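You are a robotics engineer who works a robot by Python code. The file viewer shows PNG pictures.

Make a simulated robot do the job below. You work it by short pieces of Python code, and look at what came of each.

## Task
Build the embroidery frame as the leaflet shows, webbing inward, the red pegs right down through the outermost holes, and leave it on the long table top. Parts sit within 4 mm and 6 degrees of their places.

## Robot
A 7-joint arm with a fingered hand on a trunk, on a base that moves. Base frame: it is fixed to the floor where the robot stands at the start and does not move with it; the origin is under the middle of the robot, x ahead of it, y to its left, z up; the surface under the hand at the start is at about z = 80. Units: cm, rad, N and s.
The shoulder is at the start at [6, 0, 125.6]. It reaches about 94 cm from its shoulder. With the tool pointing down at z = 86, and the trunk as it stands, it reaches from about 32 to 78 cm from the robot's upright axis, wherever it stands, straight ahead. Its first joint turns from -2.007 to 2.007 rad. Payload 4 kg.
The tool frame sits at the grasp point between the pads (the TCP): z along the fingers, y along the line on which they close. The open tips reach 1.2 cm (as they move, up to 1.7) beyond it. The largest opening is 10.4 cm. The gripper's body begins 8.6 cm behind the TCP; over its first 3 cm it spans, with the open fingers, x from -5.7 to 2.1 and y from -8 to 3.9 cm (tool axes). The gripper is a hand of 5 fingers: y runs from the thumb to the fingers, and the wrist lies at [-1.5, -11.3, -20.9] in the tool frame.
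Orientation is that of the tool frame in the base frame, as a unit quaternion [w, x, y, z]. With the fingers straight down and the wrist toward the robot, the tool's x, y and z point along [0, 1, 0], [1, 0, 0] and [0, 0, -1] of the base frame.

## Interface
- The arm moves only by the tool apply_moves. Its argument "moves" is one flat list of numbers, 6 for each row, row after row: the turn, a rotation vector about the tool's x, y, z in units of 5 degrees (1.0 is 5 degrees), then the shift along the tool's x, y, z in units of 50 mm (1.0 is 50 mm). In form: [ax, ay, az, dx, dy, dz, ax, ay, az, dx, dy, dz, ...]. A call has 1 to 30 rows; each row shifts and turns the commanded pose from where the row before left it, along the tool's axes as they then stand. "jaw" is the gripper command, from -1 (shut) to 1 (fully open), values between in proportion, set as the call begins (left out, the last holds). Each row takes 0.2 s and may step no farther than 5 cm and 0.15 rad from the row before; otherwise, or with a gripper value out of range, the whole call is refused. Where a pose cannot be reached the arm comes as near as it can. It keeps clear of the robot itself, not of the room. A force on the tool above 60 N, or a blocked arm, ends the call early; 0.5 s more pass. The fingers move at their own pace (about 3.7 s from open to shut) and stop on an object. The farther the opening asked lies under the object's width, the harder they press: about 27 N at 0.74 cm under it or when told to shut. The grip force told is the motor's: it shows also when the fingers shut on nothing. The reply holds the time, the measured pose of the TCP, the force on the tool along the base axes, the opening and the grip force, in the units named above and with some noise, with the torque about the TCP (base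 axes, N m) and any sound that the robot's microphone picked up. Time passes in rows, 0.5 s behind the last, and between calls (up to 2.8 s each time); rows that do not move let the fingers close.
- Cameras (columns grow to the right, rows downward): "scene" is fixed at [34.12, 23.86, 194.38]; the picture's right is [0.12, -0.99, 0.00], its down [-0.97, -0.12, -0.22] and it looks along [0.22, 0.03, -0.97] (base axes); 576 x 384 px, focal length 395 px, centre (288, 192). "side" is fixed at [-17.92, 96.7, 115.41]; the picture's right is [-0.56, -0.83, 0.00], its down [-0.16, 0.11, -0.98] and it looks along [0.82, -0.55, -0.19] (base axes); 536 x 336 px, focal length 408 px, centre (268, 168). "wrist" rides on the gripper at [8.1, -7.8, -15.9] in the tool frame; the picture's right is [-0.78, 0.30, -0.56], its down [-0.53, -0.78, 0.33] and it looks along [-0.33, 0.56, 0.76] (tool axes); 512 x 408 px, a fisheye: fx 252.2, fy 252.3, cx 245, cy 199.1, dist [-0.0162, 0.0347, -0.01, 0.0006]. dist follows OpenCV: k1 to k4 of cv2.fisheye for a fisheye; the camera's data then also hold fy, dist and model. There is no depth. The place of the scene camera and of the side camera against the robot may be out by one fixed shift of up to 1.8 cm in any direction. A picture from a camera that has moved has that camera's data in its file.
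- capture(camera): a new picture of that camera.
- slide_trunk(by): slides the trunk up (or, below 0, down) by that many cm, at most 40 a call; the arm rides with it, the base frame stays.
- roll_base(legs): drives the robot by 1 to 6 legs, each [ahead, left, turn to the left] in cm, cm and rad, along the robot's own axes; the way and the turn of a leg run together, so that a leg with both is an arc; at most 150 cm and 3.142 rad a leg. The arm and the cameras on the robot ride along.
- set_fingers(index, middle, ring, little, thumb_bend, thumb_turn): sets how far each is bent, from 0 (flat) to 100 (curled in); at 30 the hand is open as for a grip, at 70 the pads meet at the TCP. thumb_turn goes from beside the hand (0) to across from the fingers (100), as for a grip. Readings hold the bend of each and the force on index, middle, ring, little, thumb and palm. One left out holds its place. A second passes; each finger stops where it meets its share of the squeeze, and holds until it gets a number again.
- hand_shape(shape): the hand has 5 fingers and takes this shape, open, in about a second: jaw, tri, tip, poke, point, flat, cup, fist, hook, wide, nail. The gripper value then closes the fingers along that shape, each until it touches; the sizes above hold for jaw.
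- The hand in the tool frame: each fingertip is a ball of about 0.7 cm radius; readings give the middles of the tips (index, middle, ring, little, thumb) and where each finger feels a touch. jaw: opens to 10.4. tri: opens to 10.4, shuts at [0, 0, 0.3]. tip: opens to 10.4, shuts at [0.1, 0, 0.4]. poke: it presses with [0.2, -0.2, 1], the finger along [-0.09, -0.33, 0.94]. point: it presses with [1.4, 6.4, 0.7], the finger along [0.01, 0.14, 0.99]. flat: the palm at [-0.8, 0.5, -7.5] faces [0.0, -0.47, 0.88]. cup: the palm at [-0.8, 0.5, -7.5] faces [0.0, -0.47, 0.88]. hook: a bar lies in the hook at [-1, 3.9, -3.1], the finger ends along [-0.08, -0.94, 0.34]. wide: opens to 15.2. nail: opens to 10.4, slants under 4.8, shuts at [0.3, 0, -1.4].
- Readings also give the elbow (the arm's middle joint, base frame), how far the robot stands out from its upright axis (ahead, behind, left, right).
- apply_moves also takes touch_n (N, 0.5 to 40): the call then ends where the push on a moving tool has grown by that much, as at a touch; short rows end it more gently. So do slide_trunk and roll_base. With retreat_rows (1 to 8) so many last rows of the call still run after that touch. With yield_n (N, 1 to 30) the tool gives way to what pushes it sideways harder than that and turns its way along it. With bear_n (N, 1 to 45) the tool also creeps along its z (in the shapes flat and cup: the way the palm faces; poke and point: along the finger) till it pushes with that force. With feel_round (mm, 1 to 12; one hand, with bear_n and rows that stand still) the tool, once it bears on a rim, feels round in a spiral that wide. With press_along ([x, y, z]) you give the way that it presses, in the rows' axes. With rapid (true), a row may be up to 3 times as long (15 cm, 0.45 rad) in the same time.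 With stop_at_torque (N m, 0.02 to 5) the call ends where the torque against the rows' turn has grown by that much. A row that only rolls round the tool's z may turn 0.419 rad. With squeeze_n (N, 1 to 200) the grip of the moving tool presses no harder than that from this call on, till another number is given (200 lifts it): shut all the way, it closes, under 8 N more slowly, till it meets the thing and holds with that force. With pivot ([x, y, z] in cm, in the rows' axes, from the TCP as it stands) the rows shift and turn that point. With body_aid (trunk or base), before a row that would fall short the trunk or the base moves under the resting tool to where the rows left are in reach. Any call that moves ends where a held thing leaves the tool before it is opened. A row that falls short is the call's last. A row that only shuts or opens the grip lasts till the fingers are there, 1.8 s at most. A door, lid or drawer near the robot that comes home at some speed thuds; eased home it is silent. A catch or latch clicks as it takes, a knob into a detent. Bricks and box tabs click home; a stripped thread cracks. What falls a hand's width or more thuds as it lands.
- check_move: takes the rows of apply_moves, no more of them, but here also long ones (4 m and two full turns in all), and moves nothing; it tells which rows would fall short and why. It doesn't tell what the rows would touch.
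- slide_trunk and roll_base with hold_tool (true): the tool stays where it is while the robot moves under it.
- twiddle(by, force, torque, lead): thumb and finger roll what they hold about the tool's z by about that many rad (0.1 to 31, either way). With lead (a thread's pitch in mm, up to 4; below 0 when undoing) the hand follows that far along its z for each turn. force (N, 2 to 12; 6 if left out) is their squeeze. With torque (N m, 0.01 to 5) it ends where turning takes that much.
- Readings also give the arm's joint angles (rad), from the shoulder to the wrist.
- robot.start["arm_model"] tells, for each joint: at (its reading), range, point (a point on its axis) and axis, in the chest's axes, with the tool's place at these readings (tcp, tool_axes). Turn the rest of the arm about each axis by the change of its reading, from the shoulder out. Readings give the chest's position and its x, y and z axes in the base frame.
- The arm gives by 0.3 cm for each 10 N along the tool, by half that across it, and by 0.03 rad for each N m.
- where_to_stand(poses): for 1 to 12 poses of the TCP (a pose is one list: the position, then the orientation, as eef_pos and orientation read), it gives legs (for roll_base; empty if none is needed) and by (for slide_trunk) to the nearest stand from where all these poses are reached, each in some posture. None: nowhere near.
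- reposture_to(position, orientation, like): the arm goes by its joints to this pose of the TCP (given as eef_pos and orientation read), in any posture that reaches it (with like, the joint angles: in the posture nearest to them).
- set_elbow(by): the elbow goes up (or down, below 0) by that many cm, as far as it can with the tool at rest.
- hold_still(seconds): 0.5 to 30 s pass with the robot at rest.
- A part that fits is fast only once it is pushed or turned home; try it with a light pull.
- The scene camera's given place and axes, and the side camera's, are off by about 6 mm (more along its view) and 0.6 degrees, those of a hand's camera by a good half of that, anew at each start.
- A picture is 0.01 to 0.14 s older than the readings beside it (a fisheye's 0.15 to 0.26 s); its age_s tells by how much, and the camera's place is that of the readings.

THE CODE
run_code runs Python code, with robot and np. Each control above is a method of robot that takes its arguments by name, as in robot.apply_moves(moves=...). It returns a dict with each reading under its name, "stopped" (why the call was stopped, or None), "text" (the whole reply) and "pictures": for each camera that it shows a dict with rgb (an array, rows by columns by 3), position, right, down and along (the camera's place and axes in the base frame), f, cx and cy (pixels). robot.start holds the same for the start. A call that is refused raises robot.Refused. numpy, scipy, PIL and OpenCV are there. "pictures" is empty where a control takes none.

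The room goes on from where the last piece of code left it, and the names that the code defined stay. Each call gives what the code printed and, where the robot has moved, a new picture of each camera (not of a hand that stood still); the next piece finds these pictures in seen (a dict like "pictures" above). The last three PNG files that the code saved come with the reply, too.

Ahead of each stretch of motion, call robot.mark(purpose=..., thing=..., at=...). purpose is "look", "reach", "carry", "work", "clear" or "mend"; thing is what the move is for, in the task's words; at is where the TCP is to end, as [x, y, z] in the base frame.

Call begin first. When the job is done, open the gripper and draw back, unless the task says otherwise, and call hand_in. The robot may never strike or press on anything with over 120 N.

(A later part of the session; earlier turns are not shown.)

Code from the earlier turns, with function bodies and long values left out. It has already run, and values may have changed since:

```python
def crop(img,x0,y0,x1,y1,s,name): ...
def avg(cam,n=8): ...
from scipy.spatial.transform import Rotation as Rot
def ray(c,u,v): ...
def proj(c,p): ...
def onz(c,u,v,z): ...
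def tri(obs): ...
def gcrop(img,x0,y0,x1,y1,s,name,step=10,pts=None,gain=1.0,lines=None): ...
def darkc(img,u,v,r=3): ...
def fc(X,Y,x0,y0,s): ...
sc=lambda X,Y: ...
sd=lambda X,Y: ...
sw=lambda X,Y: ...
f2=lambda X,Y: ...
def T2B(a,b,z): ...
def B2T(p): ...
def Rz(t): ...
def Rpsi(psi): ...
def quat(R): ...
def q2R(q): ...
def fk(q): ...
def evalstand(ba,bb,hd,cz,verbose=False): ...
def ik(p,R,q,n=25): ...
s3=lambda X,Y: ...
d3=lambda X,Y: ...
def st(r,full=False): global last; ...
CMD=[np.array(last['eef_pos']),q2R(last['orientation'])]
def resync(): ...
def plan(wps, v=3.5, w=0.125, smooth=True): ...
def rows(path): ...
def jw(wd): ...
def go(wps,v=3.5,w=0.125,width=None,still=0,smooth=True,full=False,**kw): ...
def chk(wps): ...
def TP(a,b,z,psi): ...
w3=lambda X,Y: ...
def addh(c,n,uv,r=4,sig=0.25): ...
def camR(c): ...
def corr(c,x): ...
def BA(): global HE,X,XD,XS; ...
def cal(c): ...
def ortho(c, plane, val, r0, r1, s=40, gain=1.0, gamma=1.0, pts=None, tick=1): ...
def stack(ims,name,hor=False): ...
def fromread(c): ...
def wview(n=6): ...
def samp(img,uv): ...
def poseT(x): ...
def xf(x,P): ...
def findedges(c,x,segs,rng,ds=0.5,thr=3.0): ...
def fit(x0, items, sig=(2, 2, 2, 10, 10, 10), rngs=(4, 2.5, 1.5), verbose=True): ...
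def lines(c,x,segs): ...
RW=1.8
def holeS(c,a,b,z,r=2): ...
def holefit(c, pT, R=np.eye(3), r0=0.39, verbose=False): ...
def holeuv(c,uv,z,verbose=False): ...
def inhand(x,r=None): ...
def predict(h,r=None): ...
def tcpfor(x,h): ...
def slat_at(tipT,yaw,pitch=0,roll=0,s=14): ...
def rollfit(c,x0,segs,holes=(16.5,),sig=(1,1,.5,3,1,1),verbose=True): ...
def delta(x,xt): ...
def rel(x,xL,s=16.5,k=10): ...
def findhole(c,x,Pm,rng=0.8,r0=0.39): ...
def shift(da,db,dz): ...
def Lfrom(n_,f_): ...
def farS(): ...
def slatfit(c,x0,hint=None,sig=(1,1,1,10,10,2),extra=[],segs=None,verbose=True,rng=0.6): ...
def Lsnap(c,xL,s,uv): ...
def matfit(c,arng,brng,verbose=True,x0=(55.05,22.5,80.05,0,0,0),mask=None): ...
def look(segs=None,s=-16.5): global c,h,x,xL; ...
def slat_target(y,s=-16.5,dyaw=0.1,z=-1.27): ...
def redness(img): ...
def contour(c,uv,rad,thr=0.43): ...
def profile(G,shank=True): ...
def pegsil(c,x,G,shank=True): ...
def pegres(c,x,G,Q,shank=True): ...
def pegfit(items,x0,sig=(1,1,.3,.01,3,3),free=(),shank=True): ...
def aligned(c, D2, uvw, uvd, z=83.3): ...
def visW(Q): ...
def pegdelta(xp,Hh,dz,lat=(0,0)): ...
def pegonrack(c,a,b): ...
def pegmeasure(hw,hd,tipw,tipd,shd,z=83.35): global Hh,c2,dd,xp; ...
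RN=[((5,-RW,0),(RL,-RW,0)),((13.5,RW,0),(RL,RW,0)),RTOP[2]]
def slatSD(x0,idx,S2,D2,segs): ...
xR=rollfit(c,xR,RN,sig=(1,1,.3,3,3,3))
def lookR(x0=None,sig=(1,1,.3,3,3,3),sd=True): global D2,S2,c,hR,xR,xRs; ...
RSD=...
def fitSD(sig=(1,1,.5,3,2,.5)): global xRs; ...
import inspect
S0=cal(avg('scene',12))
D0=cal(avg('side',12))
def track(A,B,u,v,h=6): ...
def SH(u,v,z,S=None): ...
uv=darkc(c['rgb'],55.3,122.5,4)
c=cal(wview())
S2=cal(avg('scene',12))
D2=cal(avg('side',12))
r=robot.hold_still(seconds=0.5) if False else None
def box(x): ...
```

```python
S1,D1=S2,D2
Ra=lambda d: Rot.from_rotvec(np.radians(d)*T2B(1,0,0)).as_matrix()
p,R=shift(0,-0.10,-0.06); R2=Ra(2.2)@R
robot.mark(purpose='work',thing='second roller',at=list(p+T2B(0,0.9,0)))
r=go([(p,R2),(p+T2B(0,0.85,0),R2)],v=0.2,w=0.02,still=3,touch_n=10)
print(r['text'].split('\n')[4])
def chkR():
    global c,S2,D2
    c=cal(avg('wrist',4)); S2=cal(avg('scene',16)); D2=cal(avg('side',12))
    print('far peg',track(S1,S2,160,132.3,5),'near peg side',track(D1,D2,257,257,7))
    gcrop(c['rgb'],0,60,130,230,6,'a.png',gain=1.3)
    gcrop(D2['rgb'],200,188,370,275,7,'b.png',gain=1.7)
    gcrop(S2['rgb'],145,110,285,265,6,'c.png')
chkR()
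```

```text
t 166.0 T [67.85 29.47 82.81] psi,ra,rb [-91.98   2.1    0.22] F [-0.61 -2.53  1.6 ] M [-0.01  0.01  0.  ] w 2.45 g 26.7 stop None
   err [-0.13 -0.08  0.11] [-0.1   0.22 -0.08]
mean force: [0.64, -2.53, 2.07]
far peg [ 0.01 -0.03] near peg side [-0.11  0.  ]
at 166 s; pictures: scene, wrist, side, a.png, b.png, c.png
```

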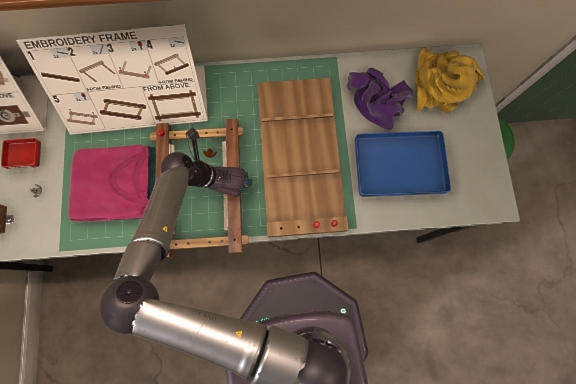

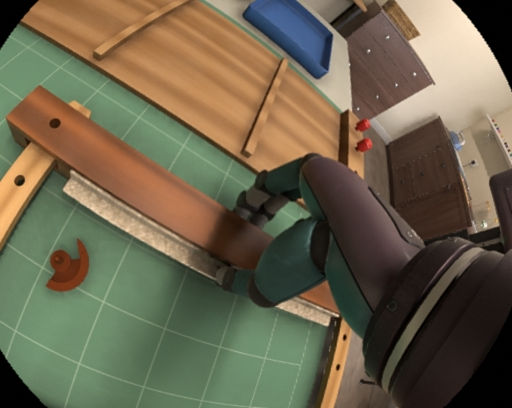

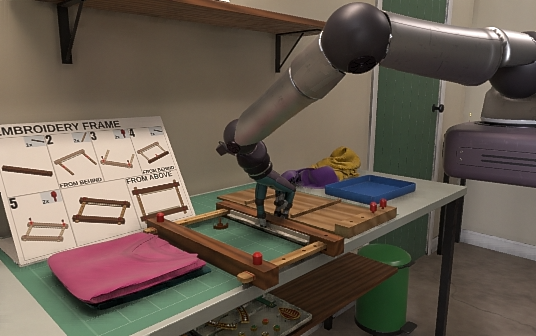

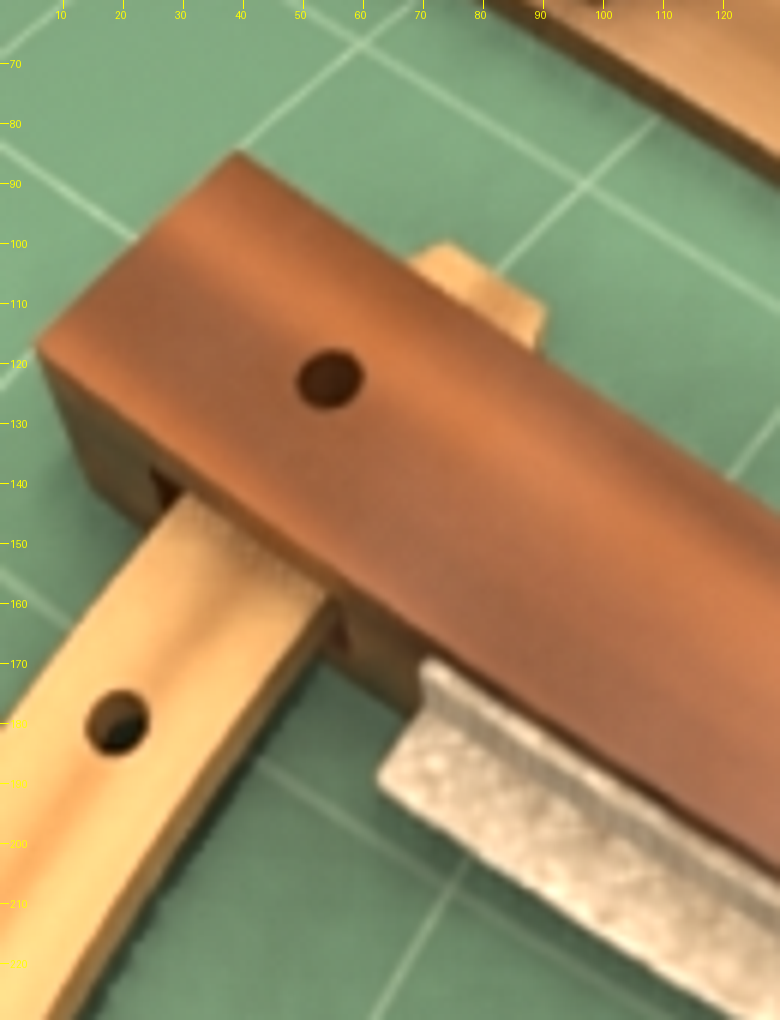

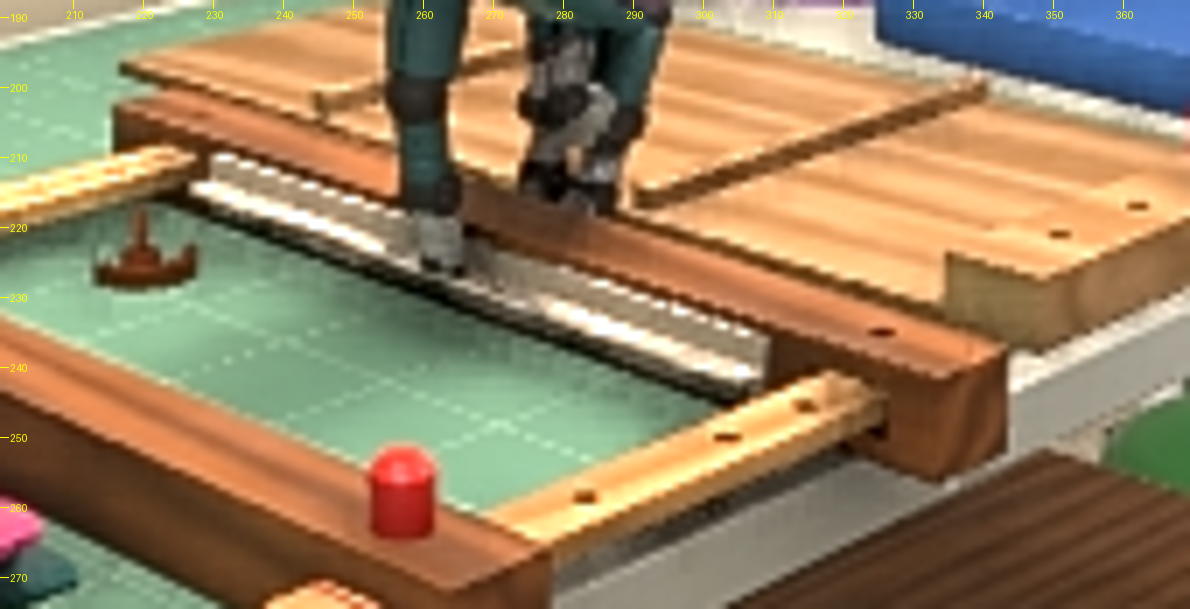

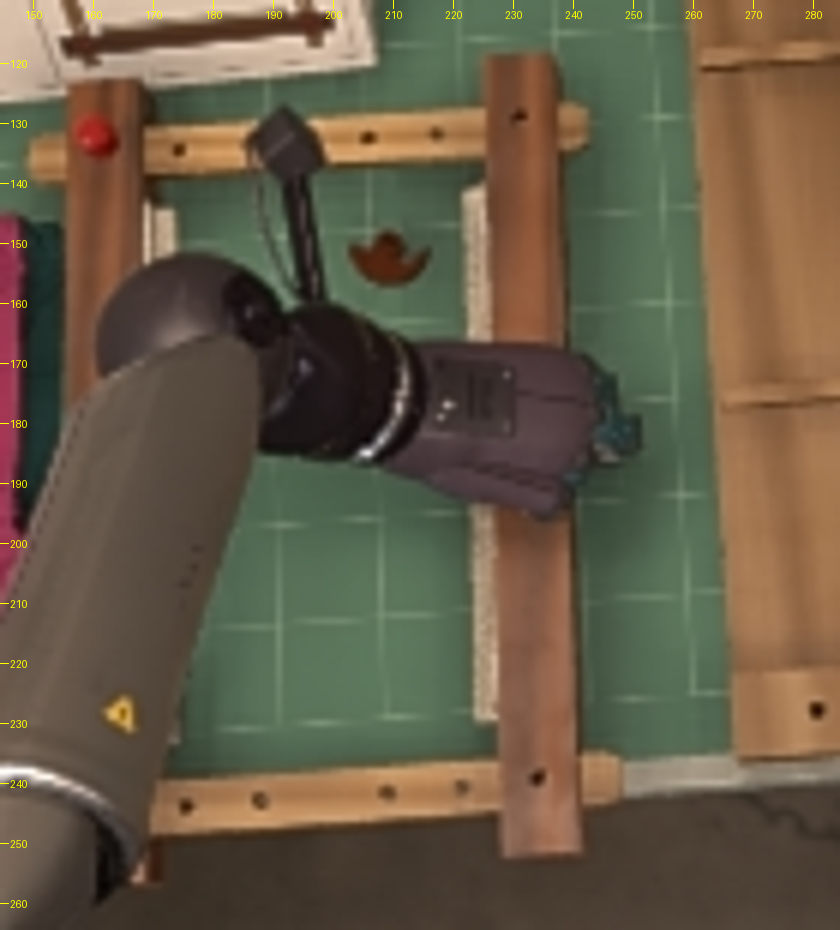

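```python
def ends(uf,un,wR,wS):
    Rf=SH(*uf,83.35)[0]; Rn=SH(*un,83.3)[0]
    sf=[SH(217.5,132,82.1)[0],SH(205.7,132.5,82.1)[0],SH(174.3,134.4,82.1)[0]]; sn=[SH(221.5,240.8,82.05)[0],SH(209,241.6,82.05)[0],SH(187.8,243,82.05)[0],SH(175.5,244,82.05)[0]]
    bf=np.array([s[1] for s in sf])-[3.5,7,16.5]; bn=np.array([s[1] for s in sn])-[3.5,7,13,16.5]
    print('R far',Rf,'slat',bf,'to go',(bf.mean()-Rf[1]).round(2)); print('R near',Rn,'slat',bn,'to go',(bn.mean()-Rn[1]).round(2))
    u1=holeuv(c,wR,83.35,True); u2=holeuv(c,wS,82.1,True)
    for z in (83.2,83.35,83.5):
        A=B2T(onz(c,*u1,z)); B=B2T(onz(c,*u2,z-1.25)); print(' wrist z',z,A,B,'to go',(B[1]-3.5-A[1]).round(2))
    print(u1,u2)
    stack([ortho(S2,'z',83.35,(80,89),(24,36),50,gain=1.2),ortho(S2,'z',83.3,(47,56),(24,36),50,gain=1.2)],'a.png') 
ends((230.8,128.8),(234,239),(54.4,122.7),(19.3,180))
```

```text
R far [84.46 29.32 83.35] slat [30.1  30.02 30.  ] to go 0.72
R near [51.52 29.87 83.3 ] slat [30.06 30.08 30.09 30.04] to go 0.2
hole [84.34 29.18 83.35] r 0.399 res 0.007
hole [84.32 33.52 82.1 ] r 0.389 res 0.006
 wrist z 83.2 [84.41 29.12 83.2 ] [84.39 33.5  81.95] to go 0.88
 wrist z 83.35 [84.34 29.18 83.35] [84.32 33.52 82.1 ] to go 0.84
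 wrist z 83.5 [84.26 29.25 83.5 ] [84.25 33.55 82.25] to go 0.79
[ 54.56 122.75] [ 19.14 179.99]
at 166 s; pictures: a.png
```

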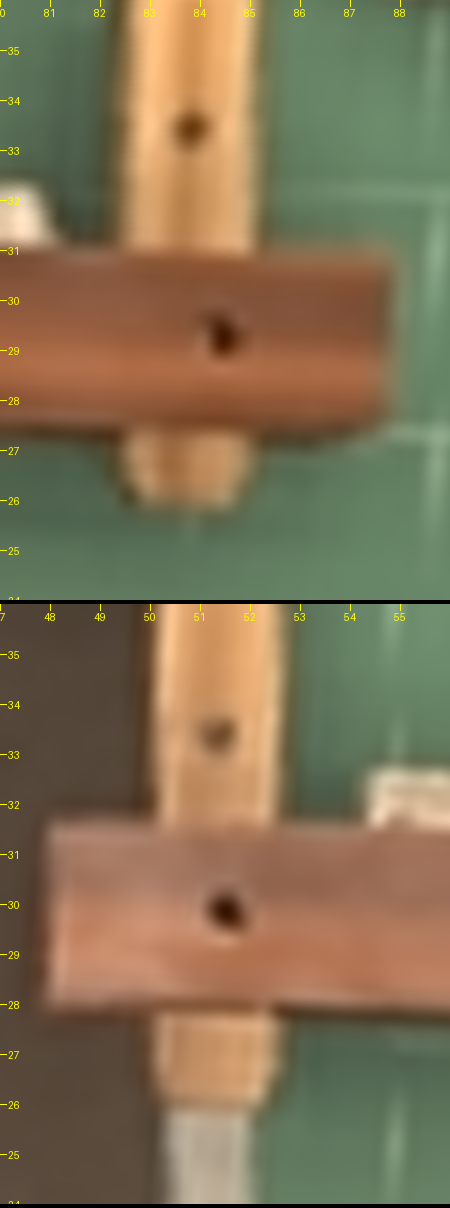

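```python
Yz=lambda d: Rot.from_euler('z',d,degrees=True).as_matrix()
p,R=shift(0,0.42,0.04)
r=go([(p,Yz(1.2)@R)],v=0.12,w=0.02,still=3,touch_n=10)
print(r['text'].split('\n')[4])
chkR()
```

```text
t 167.8 T [68.01 30.   82.72] psi,ra,rb [-90.73   2.19  -0.  ] F [ 0.82 -3.02  2.2 ] M [ 0.05 -0.   -0.08] w 2.45 g 26.3 stop None
   err [ 0.03  0.03 -0.02] [-0.01 -0.05 -0.03]
mean force: [1.09, -2.39, 2.68]
far peg [ 0.04 -0.04] near peg side [-0.12  0.  ]
at 168 s; pictures: scene, wrist, side, a.png, b.png, c.png
```

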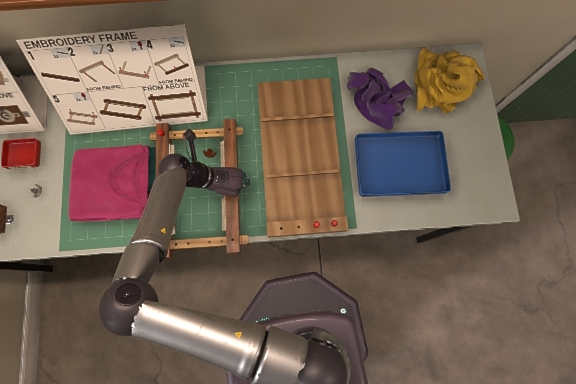

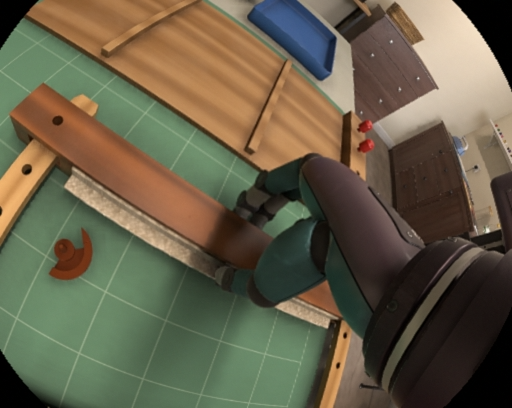

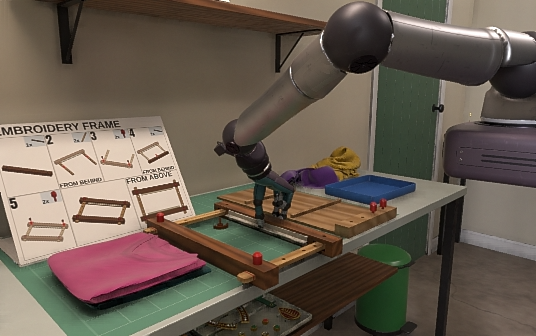

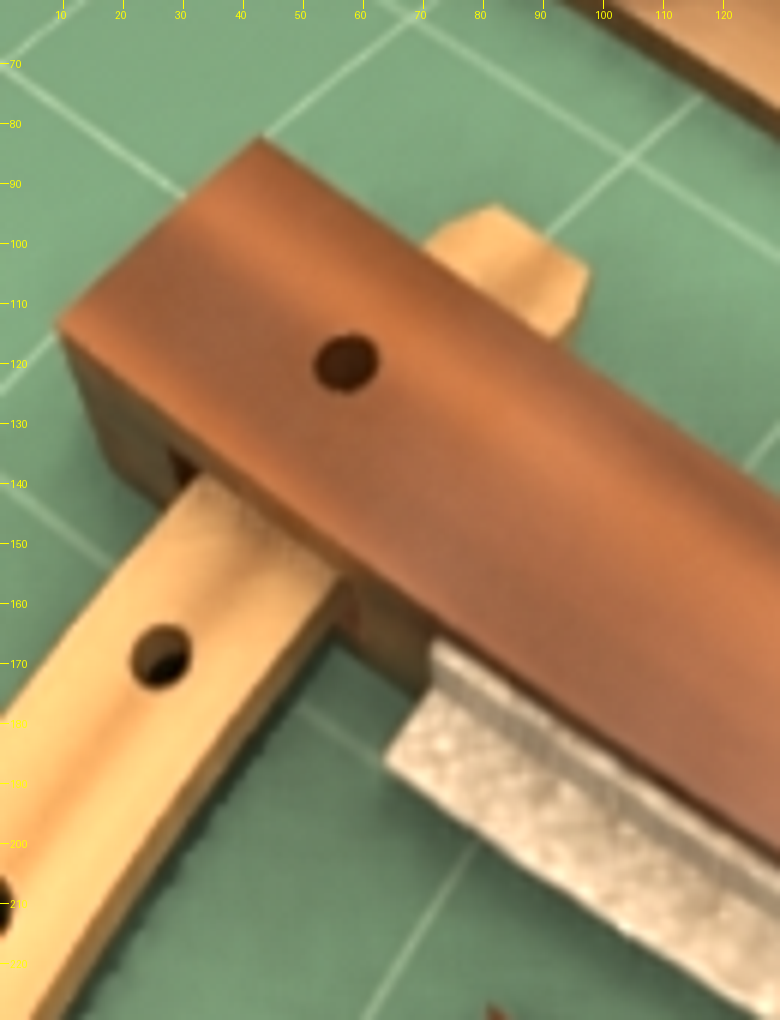

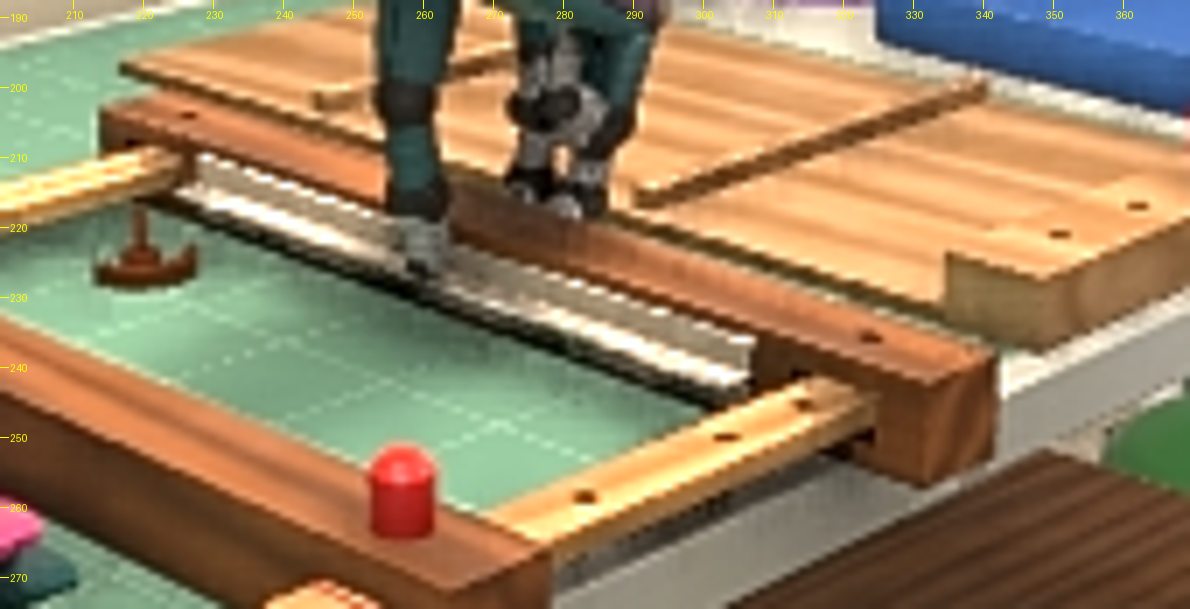

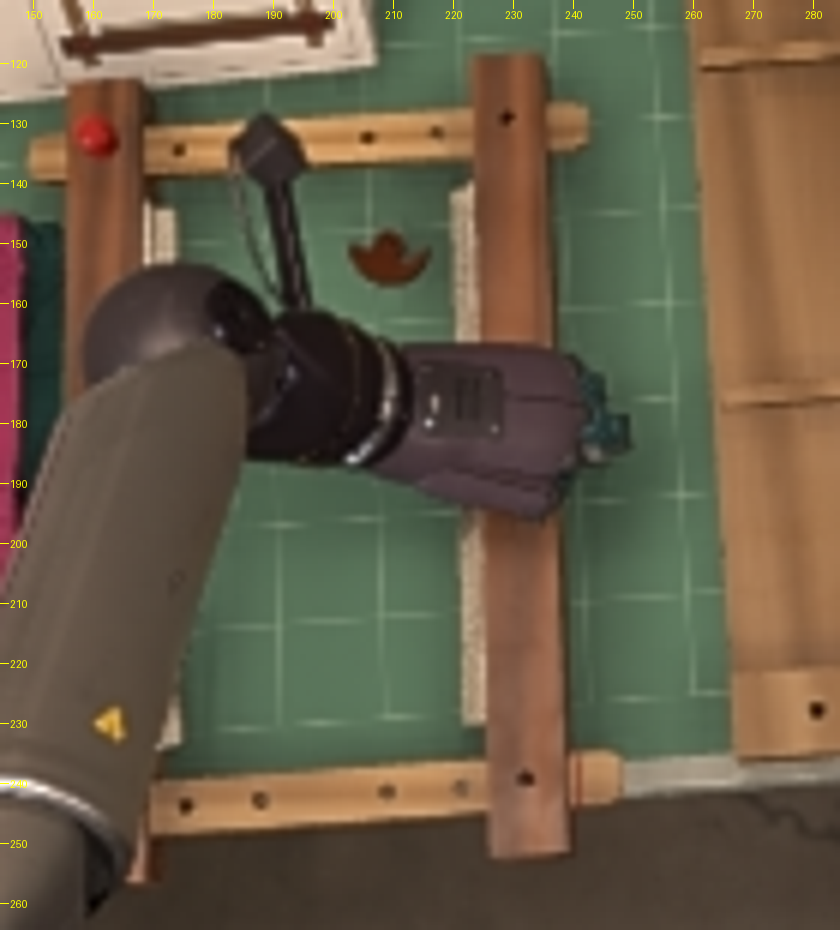

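```python
ends((228.8,129),(232,239.2),(57.2,120),(26.3,168.9))
```

```text
R far [84.42 29.91 83.35] slat [30.07 30.05 30.  ] to go 0.13
R near [51.54 30.4  83.3 ] slat [30.11 30.09 30.07 30.05] to go -0.32
hole [84.35 29.76 83.35] r 0.398 res 0.006
hole [84.31 33.52 82.1 ] r 0.394 res 0.005
 wrist z 83.2 [84.43 29.69 83.2 ] [84.38 33.48 81.95] to go 0.3
 wrist z 83.35 [84.35 29.76 83.35] [84.31 33.52 82.1 ] to go 0.26
 wrist z 83.5 [84.27 29.83 83.5 ] [84.24 33.55 82.25] to go 0.22
[ 57.29 120.  ] [ 26.38 168.88]
at 168 s; pictures: a.png
```

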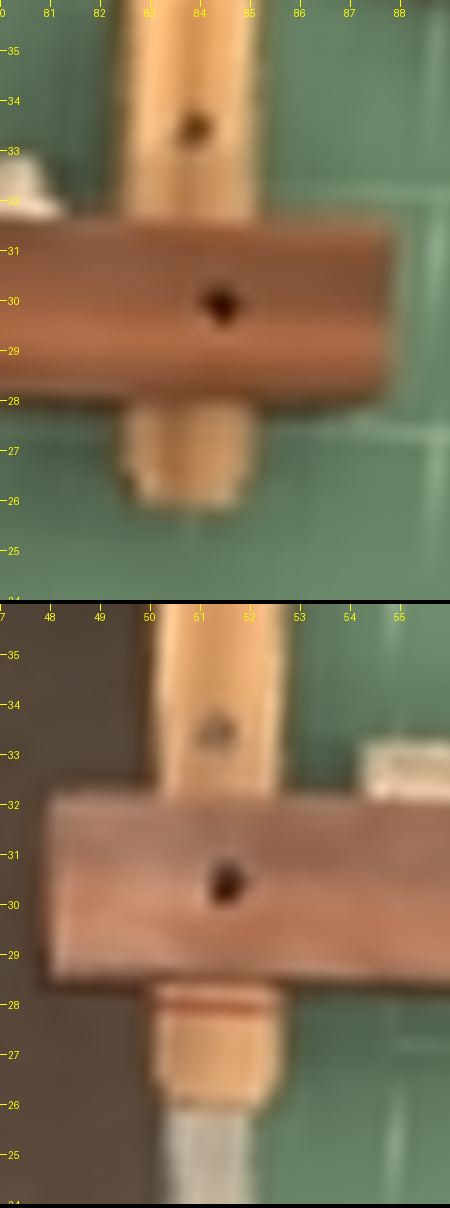

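```python
p,R=shift(0,-0.10,0.10)
r=go([(p,Yz(1.2)@R)],v=0.12,w=0.008,still=3)
print(r['text'].split('\n')[4])
chkR()
def ends2():
    wR=proj(c,T2B(84.35,29.9,83.35)); wS=proj(c,T2B(84.31,33.52,82.1))
    ends((228.5,129),(232.5,239.2),darkc(c['rgb'],*wR,7),wS)
ends2()
```

```text
t 169.3 T [67.93 30.   82.8 ] psi,ra,rb [-89.57   2.3    0.01] F [-0.57  0.73 -0.9 ] M [ 0.07 -0.05 -0.09] w 2.45 g 27.6 stop None
   err [-0.05  0.13 -0.04] [ 0.11 -0.08 -0.07]
mean force: [-0.24, 0.33, -0.55]
far peg [ 0.03 -0.04] near peg side [-0.11 -0.  ]
R far [84.35 30.04 83.35] slat [30.1  30.02 30.  ] to go 0.0
R near [51.48 29.94 83.3 ] slat [29.96 29.95 29.91 29.96] to go 0.0
hole [84.22 29.85 83.35] r 0.4 res 0.006
hole [84.23 33.49 82.1 ] r 0.39 res 0.008
 wrist z 83.2 [84.3  29.78 83.2 ] [84.3  33.45 81.95] to go 0.17
 wrist z 83.35 [84.22 29.85 83.35] [84.23 33.49 82.1 ] to go 0.13
 wrist z 83.5 [84.14 29.92 83.5 ] [84.15 33.52 82.25] to go 0.1
[ 57.96 119.96] [ 26.87 166.8 ]
at 169 s; pictures: scene, wrist, side, b.png, c.png, a.png
```

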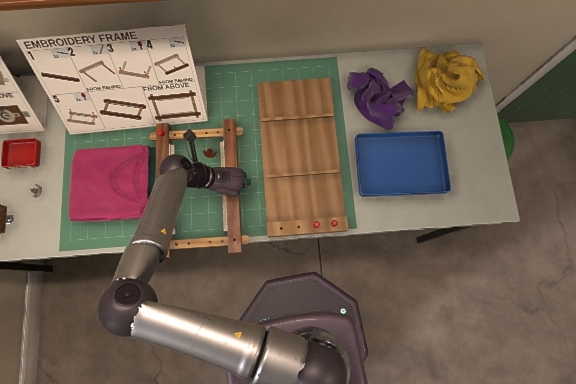

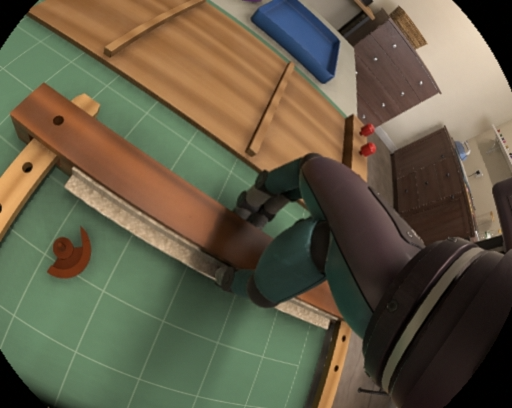

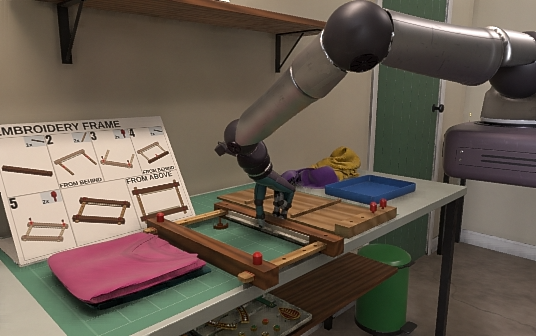

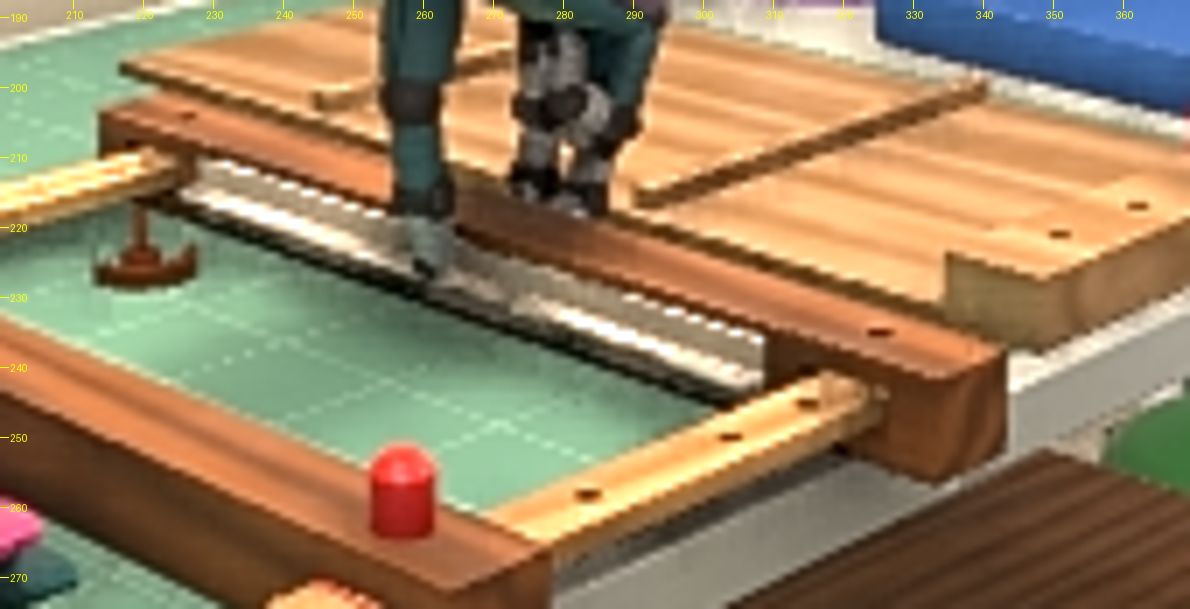

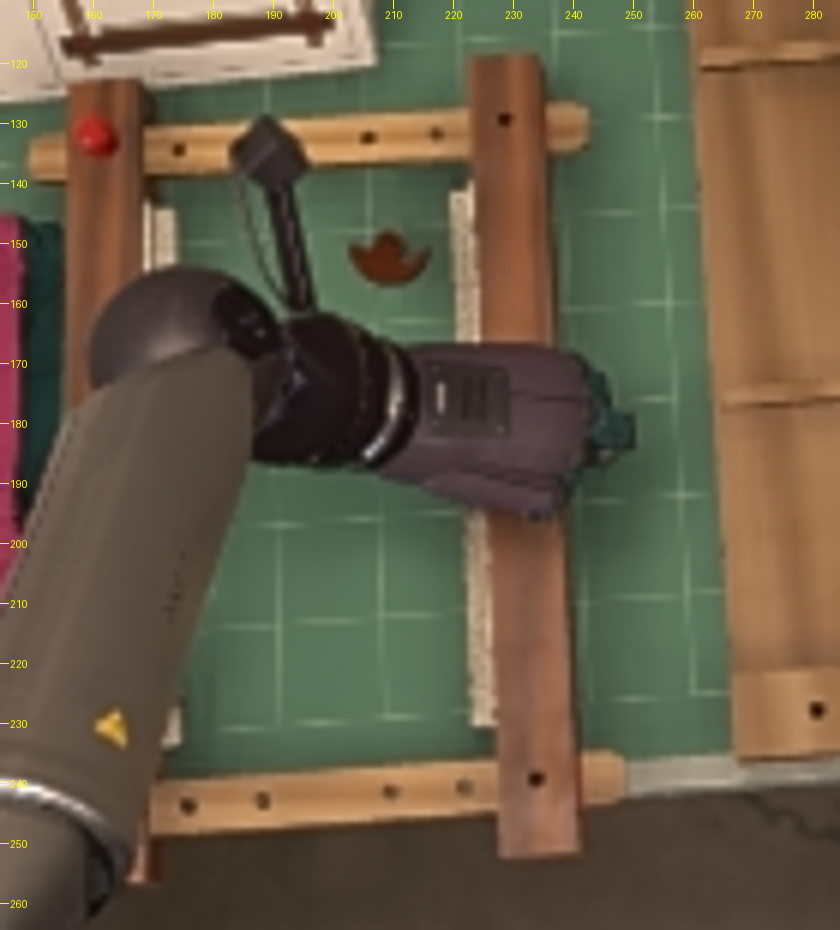

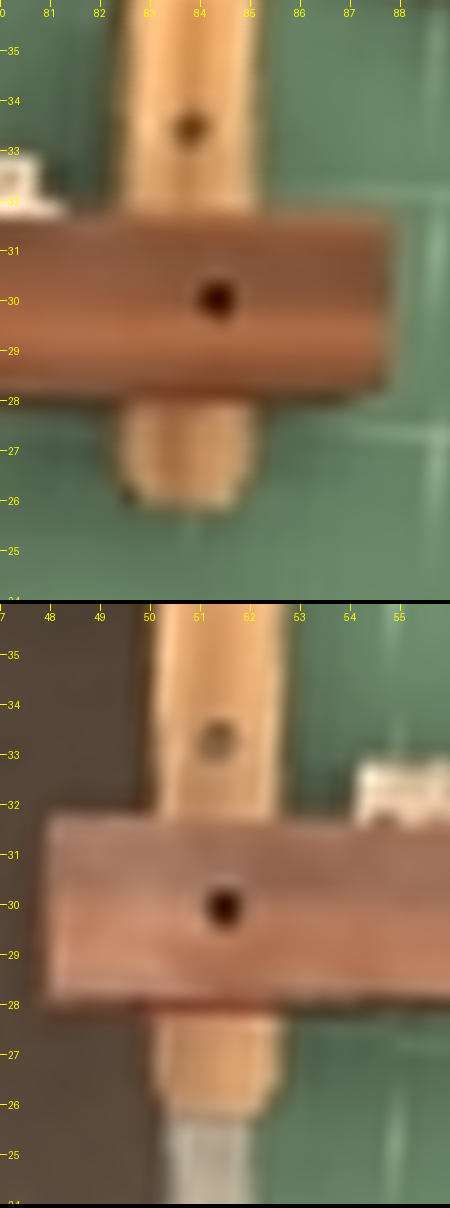

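```python
robot.mark(purpose='clear',thing='second roller',at=list(CMD[0]+[0,0,5]))
S3=S2
r=go([],still=2,squeeze_n=5)
print('\n'.join(r['text'].split('\n')[4:13]))
chkR(); ends2(); print(track(S3,S2,228.5,129,7),track(S3,S2,233.5,239.2,7))
```

```text
t 170.3 T [67.94 29.99 82.81] psi,ra,rb [-89.57   2.3    0.01] F [ 0.55  1.22 -1.1 ] M [-0.01 -0.01 -0.11] w 3.29 g 6.0 stop None
   err [-0.04  0.12 -0.03] [ 0.11 -0.08 -0.07]
mean force: [0.24, 0.56, -0.78]
ft_torque: [-0.01, -0.01, -0.11]
width: 3.29
finger_force: 6.0
shape: tri
bend: [58.0, 58.0, 100.0, 100.0, 55.0, 100.0]
finger forces: [3.0, 5.2, 0.1, 0.0, 8.7, 0.1]
fingertips: [[0.97, 2.34, 0.44], [-0.92, 2.29, 0.39], [-2.53, -0.4, -6.47], [-3.71, -0.64, -7.06], [0.07, -2.87, 0.31]]
touch: [[0.88, 1.76, 0.37], [-0.94, 1.8, 0.39], -, -, [-0.47, -3.09, 1.13]]
far peg [ 0.04 -0.04] near peg side [-0.11 -0.  ]
R far [84.34 30.03 83.35] slat [30.09 30.03 30.  ] to go 0.0
R near [51.48 29.87 83.3 ] slat [29.99 29.94 29.92 29.95] to go 0.08
hole [84.2  29.9  83.35] r 0.4 res 0.007
hole [84.21 33.51 82.1 ] r 0.393 res 0.008
 wrist z 83.2 [84.28 29.83 83.2 ] [84.28 33.48 81.95] to go 0.15
 wrist z 83.35 [84.2  29.9  83.35] [84.21 33.51 82.1 ] to go 0.11
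 wrist z 83.5 [84.12 29.96 83.5 ] [84.13 33.54 82.25] to go 0.08
[ 57.94 120.59] [ 27.04 167.28]
[-0.01  0.01] [ 0.18 -0.04]
at 170 s; pictures: scene, wrist, side, b.png, c.png, a.png
```

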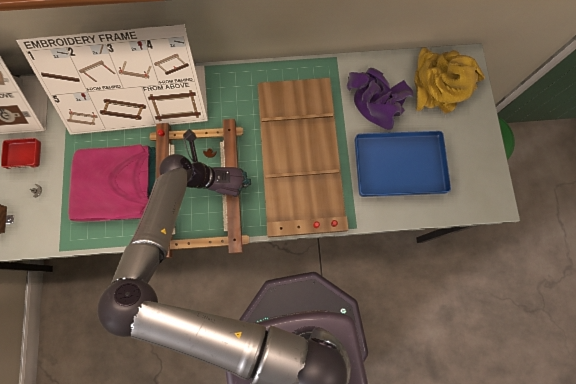

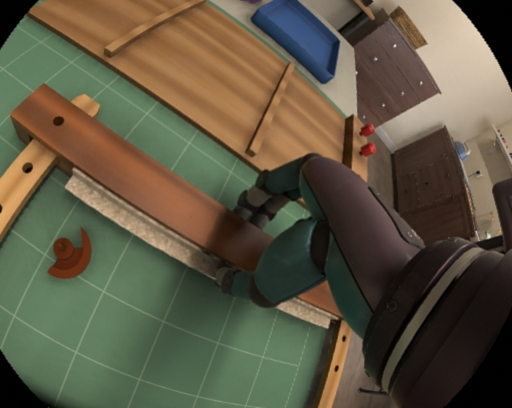

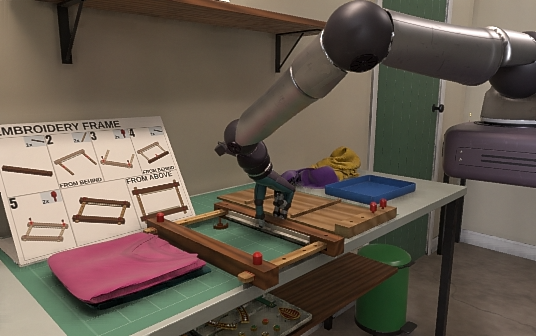

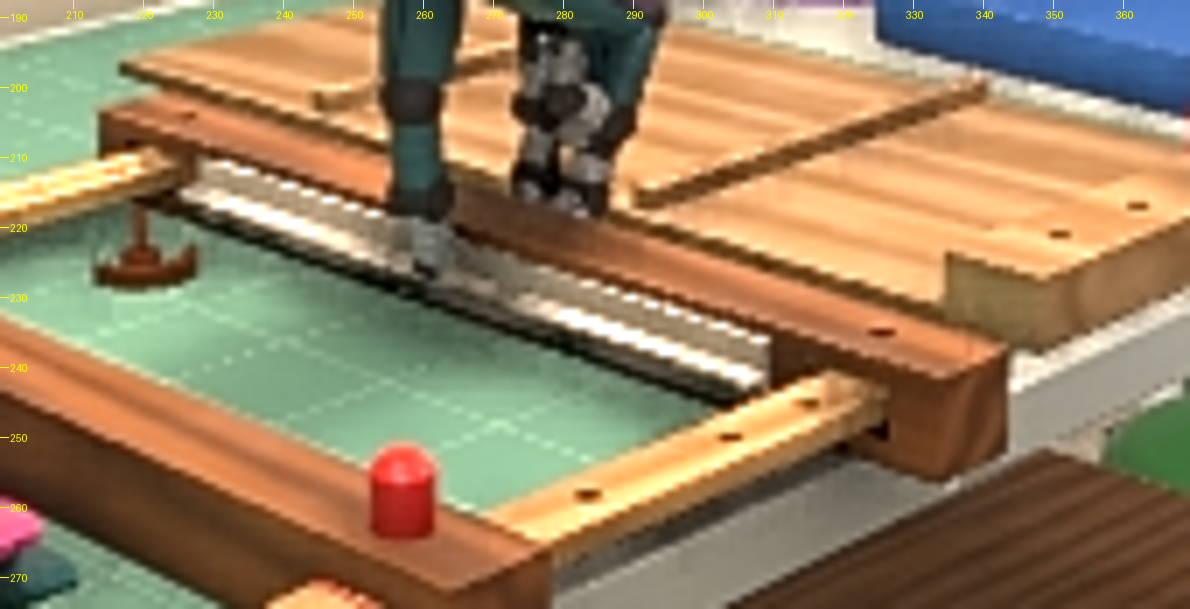

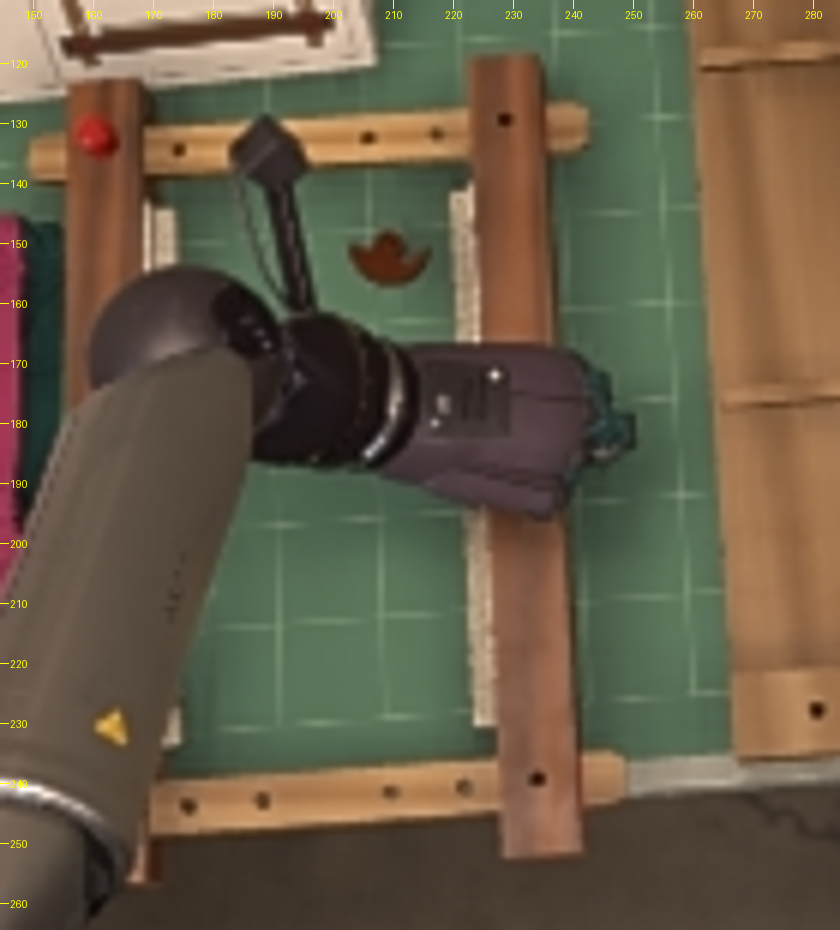

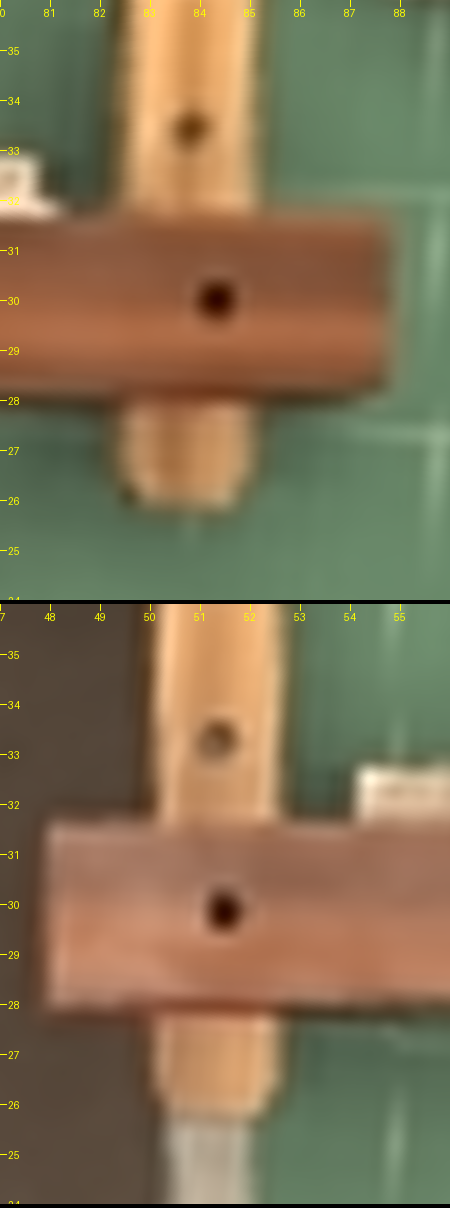

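```python
r=go([shift(0,0.06,0)],still=2,width=5.4)
print('\n'.join(r['text'].split('\n')[10:13]))
chkR(); ends2(); print(track(S3,S2,228.5,129,7),track(S3,S2,233.5,239.2,7))
```

```text
t 172.0 T [67.92 29.9  82.61] psi,ra,rb [-89.34   2.19   0.02] F [ 0.63 -0.43  0.1 ] M [-0.02  0.01  0.02] w 5.46 g 0.1 stop None
   err [-0.06 -0.03 -0.23] [-0.01 -0.07  0.16]
finger forces: [0.0, 0.0, 0.1, 0.0, 0.1, 0.0]
fingertips: [[0.89, 3.38, 0.41], [-0.76, 3.46, 0.38], [-2.48, -0.69, -5.65], [-3.63, -0.94, -6.18], [-0.03, -3.49, 0.3]]
joint angles: [-1.051, 1.477, -1.011, 1.375, 0.646, 1.07, 1.785]
far peg [ 0.04 -0.04] near peg side [-0.1 -0. ]
R far [84.34 30.03 83.35] slat [30.09 30.03 30.  ] to go 0.0
R near [51.47 29.87 83.3 ] slat [29.97 29.94 29.92 29.95] to go 0.08
hole [84.3  29.9  83.35] r 0.401 res 0.005
hole [84.3  33.53 82.1 ] r 0.391 res 0.007
 wrist z 83.2 [84.38 29.83 83.2 ] [84.37 33.49 81.95] to go 0.16
 wrist z 83.35 [84.3  29.9  83.35] [84.3  33.53 82.1 ] to go 0.13
 wrist z 83.5 [84.22 29.97 83.5 ] [84.22 33.56 82.25] to go 0.09
[ 58.   118.84] [ 26.77 165.52]
[-0.01  0.04] [0.21 0.03]
at 172 s; pictures: scene, wrist, side, b.png, c.png, a.png
```

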